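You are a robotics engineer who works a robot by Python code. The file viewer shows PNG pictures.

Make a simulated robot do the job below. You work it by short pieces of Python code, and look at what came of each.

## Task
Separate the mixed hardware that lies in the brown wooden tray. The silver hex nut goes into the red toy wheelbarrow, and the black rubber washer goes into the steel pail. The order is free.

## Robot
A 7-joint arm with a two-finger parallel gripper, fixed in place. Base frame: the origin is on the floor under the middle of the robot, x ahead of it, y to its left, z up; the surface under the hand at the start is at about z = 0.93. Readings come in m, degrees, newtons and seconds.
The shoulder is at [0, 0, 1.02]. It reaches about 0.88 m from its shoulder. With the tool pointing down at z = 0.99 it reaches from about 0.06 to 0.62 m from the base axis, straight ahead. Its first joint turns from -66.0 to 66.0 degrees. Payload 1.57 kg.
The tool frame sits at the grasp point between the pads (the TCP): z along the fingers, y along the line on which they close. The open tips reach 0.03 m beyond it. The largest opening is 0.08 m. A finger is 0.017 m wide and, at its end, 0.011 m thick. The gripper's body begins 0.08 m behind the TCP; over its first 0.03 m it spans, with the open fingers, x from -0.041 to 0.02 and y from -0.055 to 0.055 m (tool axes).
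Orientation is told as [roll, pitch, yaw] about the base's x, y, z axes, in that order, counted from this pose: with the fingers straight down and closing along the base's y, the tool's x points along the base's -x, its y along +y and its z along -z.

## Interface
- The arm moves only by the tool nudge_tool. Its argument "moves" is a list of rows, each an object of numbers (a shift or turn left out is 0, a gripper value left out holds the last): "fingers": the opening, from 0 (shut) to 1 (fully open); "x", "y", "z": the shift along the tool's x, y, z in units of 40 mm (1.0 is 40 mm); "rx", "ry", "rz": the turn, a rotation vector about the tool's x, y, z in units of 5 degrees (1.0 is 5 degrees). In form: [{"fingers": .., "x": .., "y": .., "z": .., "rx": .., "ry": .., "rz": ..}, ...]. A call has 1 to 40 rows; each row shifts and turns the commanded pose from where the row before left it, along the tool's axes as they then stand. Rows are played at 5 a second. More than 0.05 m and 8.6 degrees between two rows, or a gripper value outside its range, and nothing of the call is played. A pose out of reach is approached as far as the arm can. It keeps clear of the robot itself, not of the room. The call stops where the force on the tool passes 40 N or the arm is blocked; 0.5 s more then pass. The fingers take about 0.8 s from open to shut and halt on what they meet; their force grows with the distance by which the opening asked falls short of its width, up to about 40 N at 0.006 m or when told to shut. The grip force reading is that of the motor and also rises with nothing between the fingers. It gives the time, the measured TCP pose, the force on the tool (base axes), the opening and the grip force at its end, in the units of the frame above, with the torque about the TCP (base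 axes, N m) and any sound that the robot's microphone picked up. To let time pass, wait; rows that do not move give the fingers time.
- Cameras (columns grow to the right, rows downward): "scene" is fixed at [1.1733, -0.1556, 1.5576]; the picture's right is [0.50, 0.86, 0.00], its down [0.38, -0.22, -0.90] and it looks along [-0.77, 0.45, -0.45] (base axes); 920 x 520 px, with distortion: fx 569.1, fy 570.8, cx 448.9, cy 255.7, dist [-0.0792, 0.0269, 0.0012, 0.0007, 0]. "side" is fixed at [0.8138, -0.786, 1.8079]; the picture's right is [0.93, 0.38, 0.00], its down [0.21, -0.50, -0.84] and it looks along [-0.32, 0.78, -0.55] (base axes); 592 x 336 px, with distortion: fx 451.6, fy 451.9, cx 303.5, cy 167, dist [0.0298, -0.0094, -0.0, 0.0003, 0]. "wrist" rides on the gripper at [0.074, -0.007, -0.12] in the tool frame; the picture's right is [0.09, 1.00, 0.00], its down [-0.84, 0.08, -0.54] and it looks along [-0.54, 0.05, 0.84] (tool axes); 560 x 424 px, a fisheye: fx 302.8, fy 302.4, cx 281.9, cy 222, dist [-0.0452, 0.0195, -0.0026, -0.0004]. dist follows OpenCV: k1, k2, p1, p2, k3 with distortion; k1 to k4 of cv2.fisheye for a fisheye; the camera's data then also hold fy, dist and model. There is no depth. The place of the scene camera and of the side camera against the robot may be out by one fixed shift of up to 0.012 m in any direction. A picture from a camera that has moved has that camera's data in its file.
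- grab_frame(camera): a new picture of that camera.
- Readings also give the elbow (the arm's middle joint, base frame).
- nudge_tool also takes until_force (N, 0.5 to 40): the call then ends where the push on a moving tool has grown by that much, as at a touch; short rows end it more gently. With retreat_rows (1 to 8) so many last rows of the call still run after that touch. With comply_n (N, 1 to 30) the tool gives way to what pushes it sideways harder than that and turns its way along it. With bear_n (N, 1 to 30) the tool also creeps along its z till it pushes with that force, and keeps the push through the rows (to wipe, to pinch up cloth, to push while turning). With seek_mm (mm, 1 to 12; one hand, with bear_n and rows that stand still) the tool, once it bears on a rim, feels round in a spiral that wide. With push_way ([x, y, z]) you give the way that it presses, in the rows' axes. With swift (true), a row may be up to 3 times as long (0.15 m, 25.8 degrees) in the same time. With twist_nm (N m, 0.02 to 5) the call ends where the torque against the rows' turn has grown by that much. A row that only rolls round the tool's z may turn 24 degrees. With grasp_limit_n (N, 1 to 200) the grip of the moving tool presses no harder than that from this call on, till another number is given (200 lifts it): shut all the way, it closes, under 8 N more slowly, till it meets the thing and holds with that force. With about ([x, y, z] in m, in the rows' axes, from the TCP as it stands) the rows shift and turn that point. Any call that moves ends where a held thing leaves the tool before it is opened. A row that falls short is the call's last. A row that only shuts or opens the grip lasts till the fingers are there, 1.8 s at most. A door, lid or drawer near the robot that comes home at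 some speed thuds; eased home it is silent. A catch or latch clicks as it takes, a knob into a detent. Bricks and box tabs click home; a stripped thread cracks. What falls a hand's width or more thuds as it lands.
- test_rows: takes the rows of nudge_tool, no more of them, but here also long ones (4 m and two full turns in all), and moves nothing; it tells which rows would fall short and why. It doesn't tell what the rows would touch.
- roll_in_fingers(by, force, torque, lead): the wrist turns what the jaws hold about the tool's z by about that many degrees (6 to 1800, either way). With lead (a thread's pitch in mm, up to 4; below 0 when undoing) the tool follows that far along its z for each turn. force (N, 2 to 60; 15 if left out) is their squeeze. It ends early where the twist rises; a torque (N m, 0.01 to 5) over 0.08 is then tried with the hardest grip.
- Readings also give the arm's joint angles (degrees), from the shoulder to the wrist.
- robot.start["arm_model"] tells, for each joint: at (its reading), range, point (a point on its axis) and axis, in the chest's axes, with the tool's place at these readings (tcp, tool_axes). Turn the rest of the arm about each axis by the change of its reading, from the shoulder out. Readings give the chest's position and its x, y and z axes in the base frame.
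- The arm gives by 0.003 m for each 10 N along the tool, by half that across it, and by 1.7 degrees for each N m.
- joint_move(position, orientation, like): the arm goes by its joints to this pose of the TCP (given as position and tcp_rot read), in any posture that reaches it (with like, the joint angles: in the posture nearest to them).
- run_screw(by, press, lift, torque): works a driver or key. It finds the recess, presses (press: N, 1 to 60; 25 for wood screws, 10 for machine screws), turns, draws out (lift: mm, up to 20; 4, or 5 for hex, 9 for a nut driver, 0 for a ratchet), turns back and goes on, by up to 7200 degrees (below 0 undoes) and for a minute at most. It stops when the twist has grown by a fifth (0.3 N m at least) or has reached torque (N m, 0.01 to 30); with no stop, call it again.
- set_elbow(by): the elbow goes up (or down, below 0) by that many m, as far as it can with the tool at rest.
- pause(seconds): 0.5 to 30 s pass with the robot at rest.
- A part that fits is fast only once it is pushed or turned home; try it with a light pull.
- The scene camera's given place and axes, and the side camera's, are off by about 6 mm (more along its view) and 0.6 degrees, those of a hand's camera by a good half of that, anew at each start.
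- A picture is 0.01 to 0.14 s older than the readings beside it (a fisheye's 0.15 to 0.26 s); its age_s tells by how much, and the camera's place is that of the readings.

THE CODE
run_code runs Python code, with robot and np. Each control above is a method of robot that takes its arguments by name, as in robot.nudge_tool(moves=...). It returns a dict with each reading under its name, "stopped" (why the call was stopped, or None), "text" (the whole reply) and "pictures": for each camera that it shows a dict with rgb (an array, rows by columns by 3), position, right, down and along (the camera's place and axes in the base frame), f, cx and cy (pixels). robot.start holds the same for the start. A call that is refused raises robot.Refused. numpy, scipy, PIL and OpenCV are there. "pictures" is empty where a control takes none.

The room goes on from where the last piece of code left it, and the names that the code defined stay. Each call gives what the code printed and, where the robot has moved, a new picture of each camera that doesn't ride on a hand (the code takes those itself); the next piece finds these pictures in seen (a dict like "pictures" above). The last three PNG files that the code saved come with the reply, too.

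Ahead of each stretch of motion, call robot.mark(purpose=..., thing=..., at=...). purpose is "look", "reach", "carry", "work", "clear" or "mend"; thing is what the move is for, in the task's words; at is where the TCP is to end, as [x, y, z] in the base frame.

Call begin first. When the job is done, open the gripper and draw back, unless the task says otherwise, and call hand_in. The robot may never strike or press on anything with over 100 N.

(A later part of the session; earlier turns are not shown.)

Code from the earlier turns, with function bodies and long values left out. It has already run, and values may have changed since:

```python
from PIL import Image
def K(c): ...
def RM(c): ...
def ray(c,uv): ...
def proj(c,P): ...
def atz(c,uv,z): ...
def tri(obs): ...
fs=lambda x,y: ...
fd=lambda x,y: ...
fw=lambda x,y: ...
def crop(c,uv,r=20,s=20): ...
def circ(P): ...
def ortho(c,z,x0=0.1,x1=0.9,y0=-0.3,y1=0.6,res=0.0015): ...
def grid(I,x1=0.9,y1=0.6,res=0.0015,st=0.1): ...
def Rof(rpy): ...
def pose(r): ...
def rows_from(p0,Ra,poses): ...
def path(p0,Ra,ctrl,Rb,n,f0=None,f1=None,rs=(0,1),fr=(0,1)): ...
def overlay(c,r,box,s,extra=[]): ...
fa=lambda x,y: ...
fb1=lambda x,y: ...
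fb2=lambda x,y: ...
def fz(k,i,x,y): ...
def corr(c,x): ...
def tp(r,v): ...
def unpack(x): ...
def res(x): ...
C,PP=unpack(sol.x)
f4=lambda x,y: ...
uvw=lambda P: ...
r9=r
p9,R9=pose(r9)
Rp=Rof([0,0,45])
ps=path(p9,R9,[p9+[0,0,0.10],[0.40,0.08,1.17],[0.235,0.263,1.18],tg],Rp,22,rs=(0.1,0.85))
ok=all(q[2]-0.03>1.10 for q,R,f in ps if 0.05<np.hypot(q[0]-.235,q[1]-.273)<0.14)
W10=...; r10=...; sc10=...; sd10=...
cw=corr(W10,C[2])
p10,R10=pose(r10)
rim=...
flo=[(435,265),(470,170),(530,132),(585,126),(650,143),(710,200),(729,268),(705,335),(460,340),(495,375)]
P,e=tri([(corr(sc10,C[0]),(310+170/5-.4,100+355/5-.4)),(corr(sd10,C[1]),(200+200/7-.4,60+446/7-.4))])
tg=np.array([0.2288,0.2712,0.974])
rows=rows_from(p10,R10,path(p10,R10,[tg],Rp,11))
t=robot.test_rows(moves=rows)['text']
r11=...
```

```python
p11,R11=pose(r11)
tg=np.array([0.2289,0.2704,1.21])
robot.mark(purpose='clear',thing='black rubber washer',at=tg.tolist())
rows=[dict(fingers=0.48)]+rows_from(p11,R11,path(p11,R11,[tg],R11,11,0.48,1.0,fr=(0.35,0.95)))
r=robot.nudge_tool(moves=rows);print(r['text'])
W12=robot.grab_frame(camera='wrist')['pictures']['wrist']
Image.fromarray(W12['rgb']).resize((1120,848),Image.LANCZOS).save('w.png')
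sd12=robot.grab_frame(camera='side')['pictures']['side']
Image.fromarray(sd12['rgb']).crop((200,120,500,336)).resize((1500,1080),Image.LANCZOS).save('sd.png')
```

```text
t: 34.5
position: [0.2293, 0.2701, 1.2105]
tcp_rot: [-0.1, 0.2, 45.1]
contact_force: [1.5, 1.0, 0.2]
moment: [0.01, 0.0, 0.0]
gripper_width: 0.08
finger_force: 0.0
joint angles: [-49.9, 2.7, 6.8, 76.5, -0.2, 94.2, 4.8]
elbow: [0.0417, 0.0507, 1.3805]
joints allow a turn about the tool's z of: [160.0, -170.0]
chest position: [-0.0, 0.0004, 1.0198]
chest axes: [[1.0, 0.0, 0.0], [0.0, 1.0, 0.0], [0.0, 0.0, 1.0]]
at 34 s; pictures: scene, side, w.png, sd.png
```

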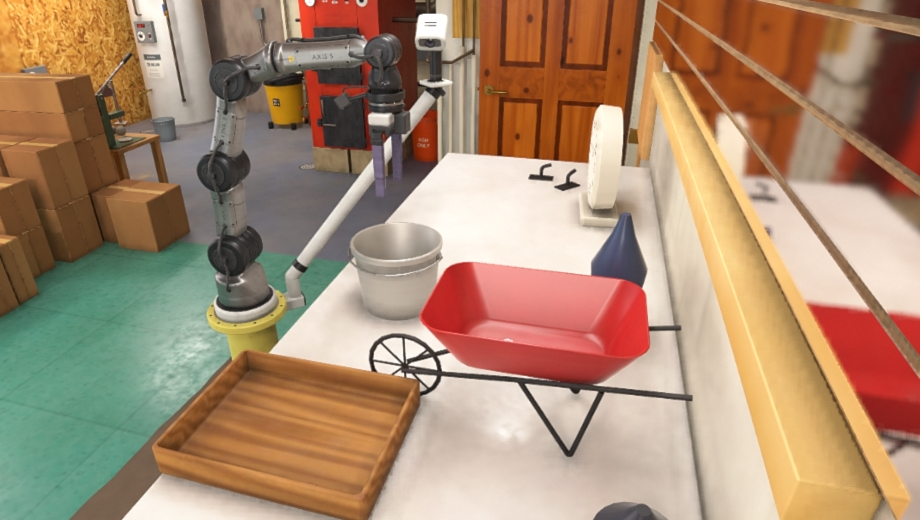

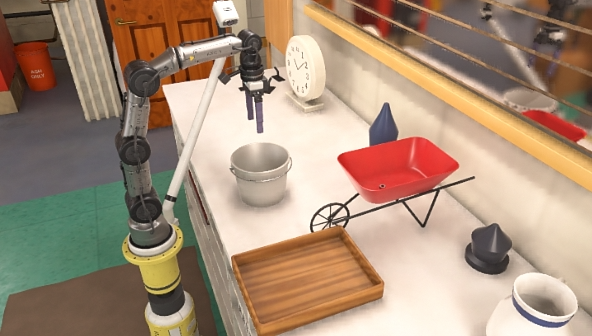

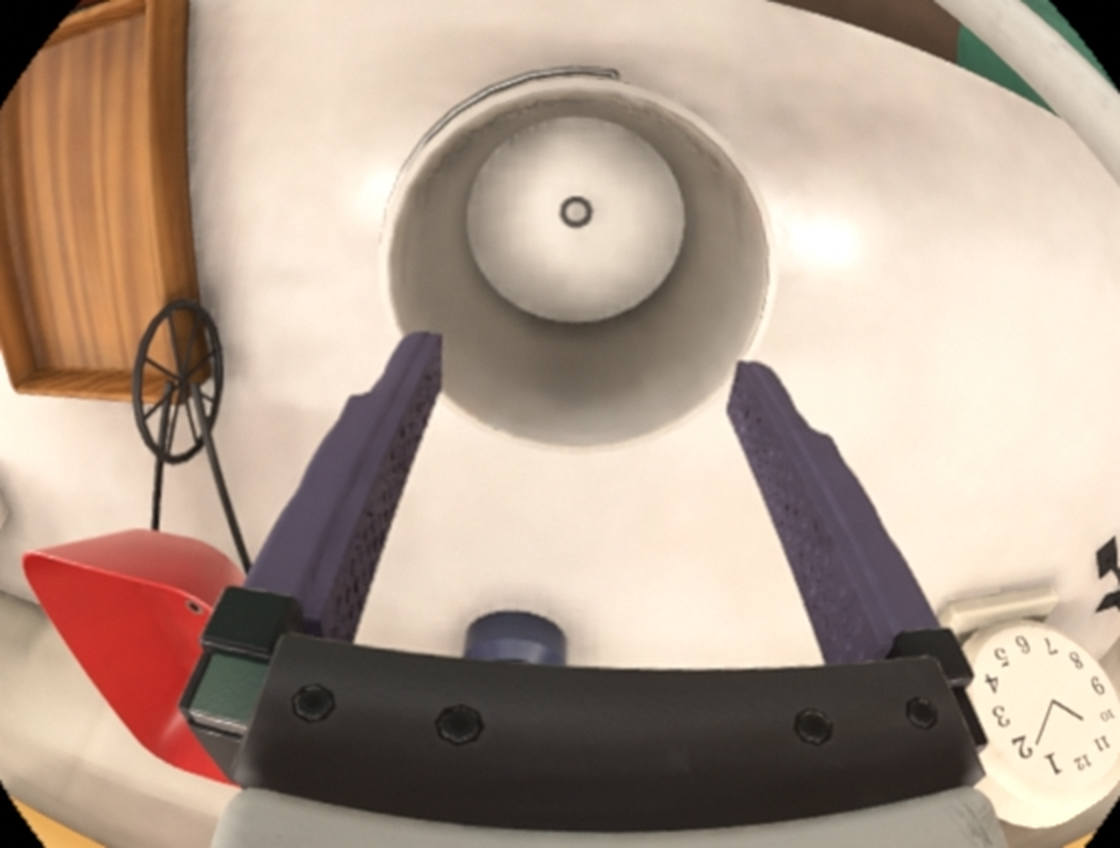

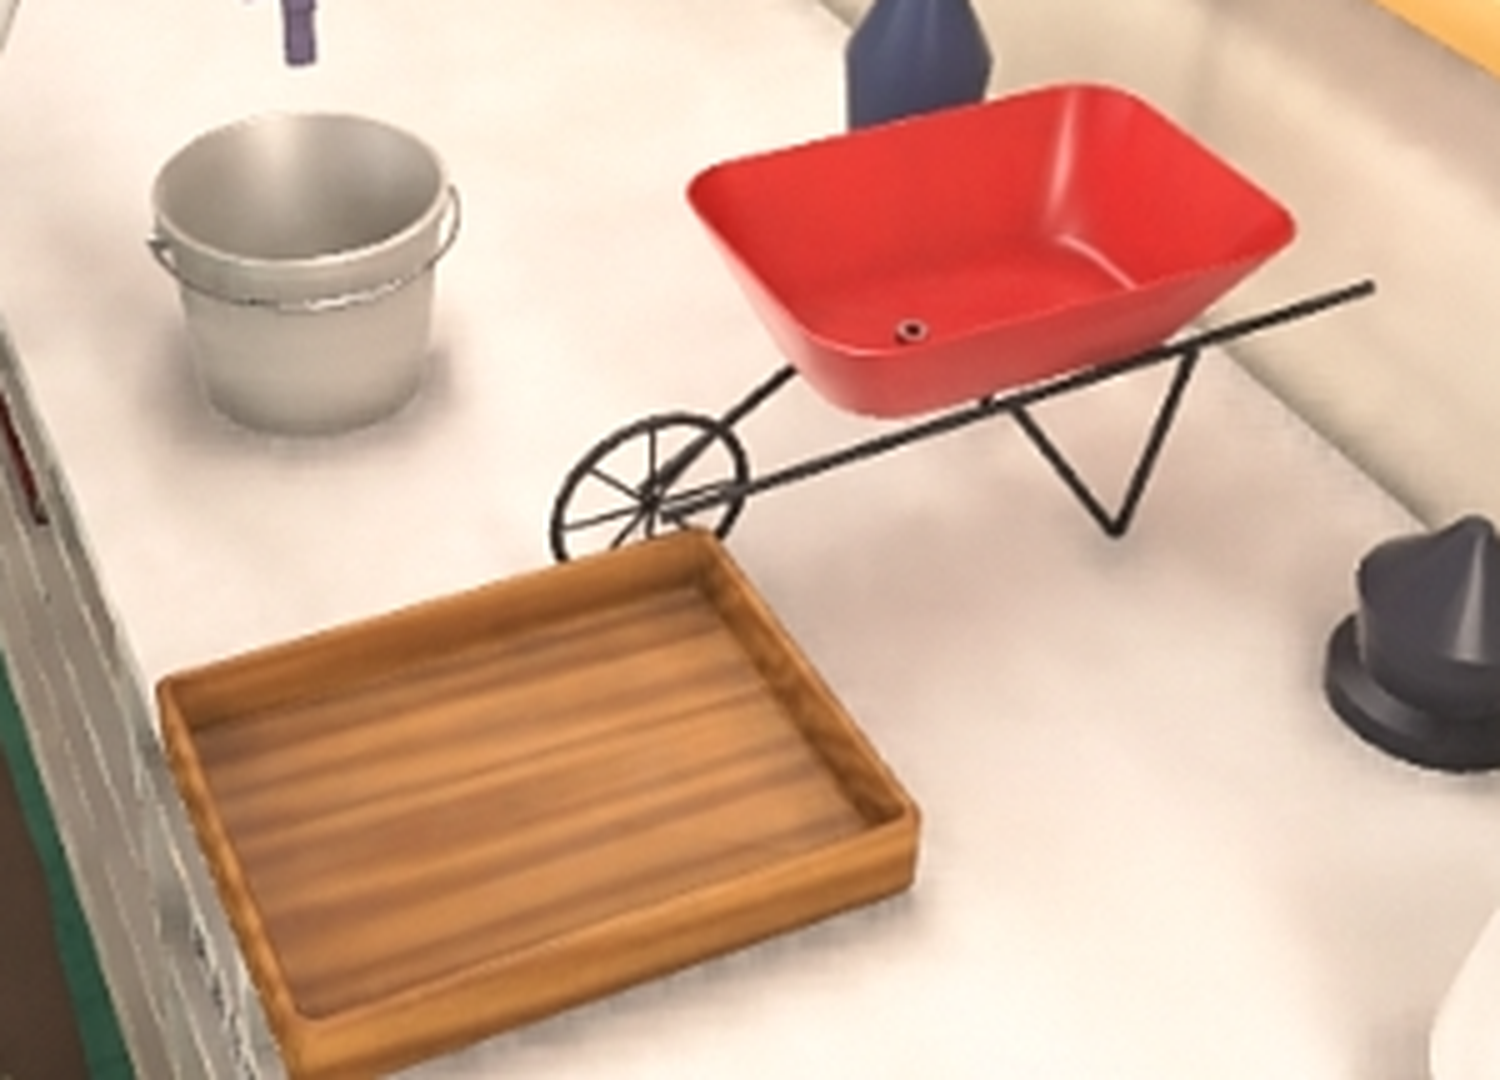

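Request:
hand_in()

```text
Handed in.
```

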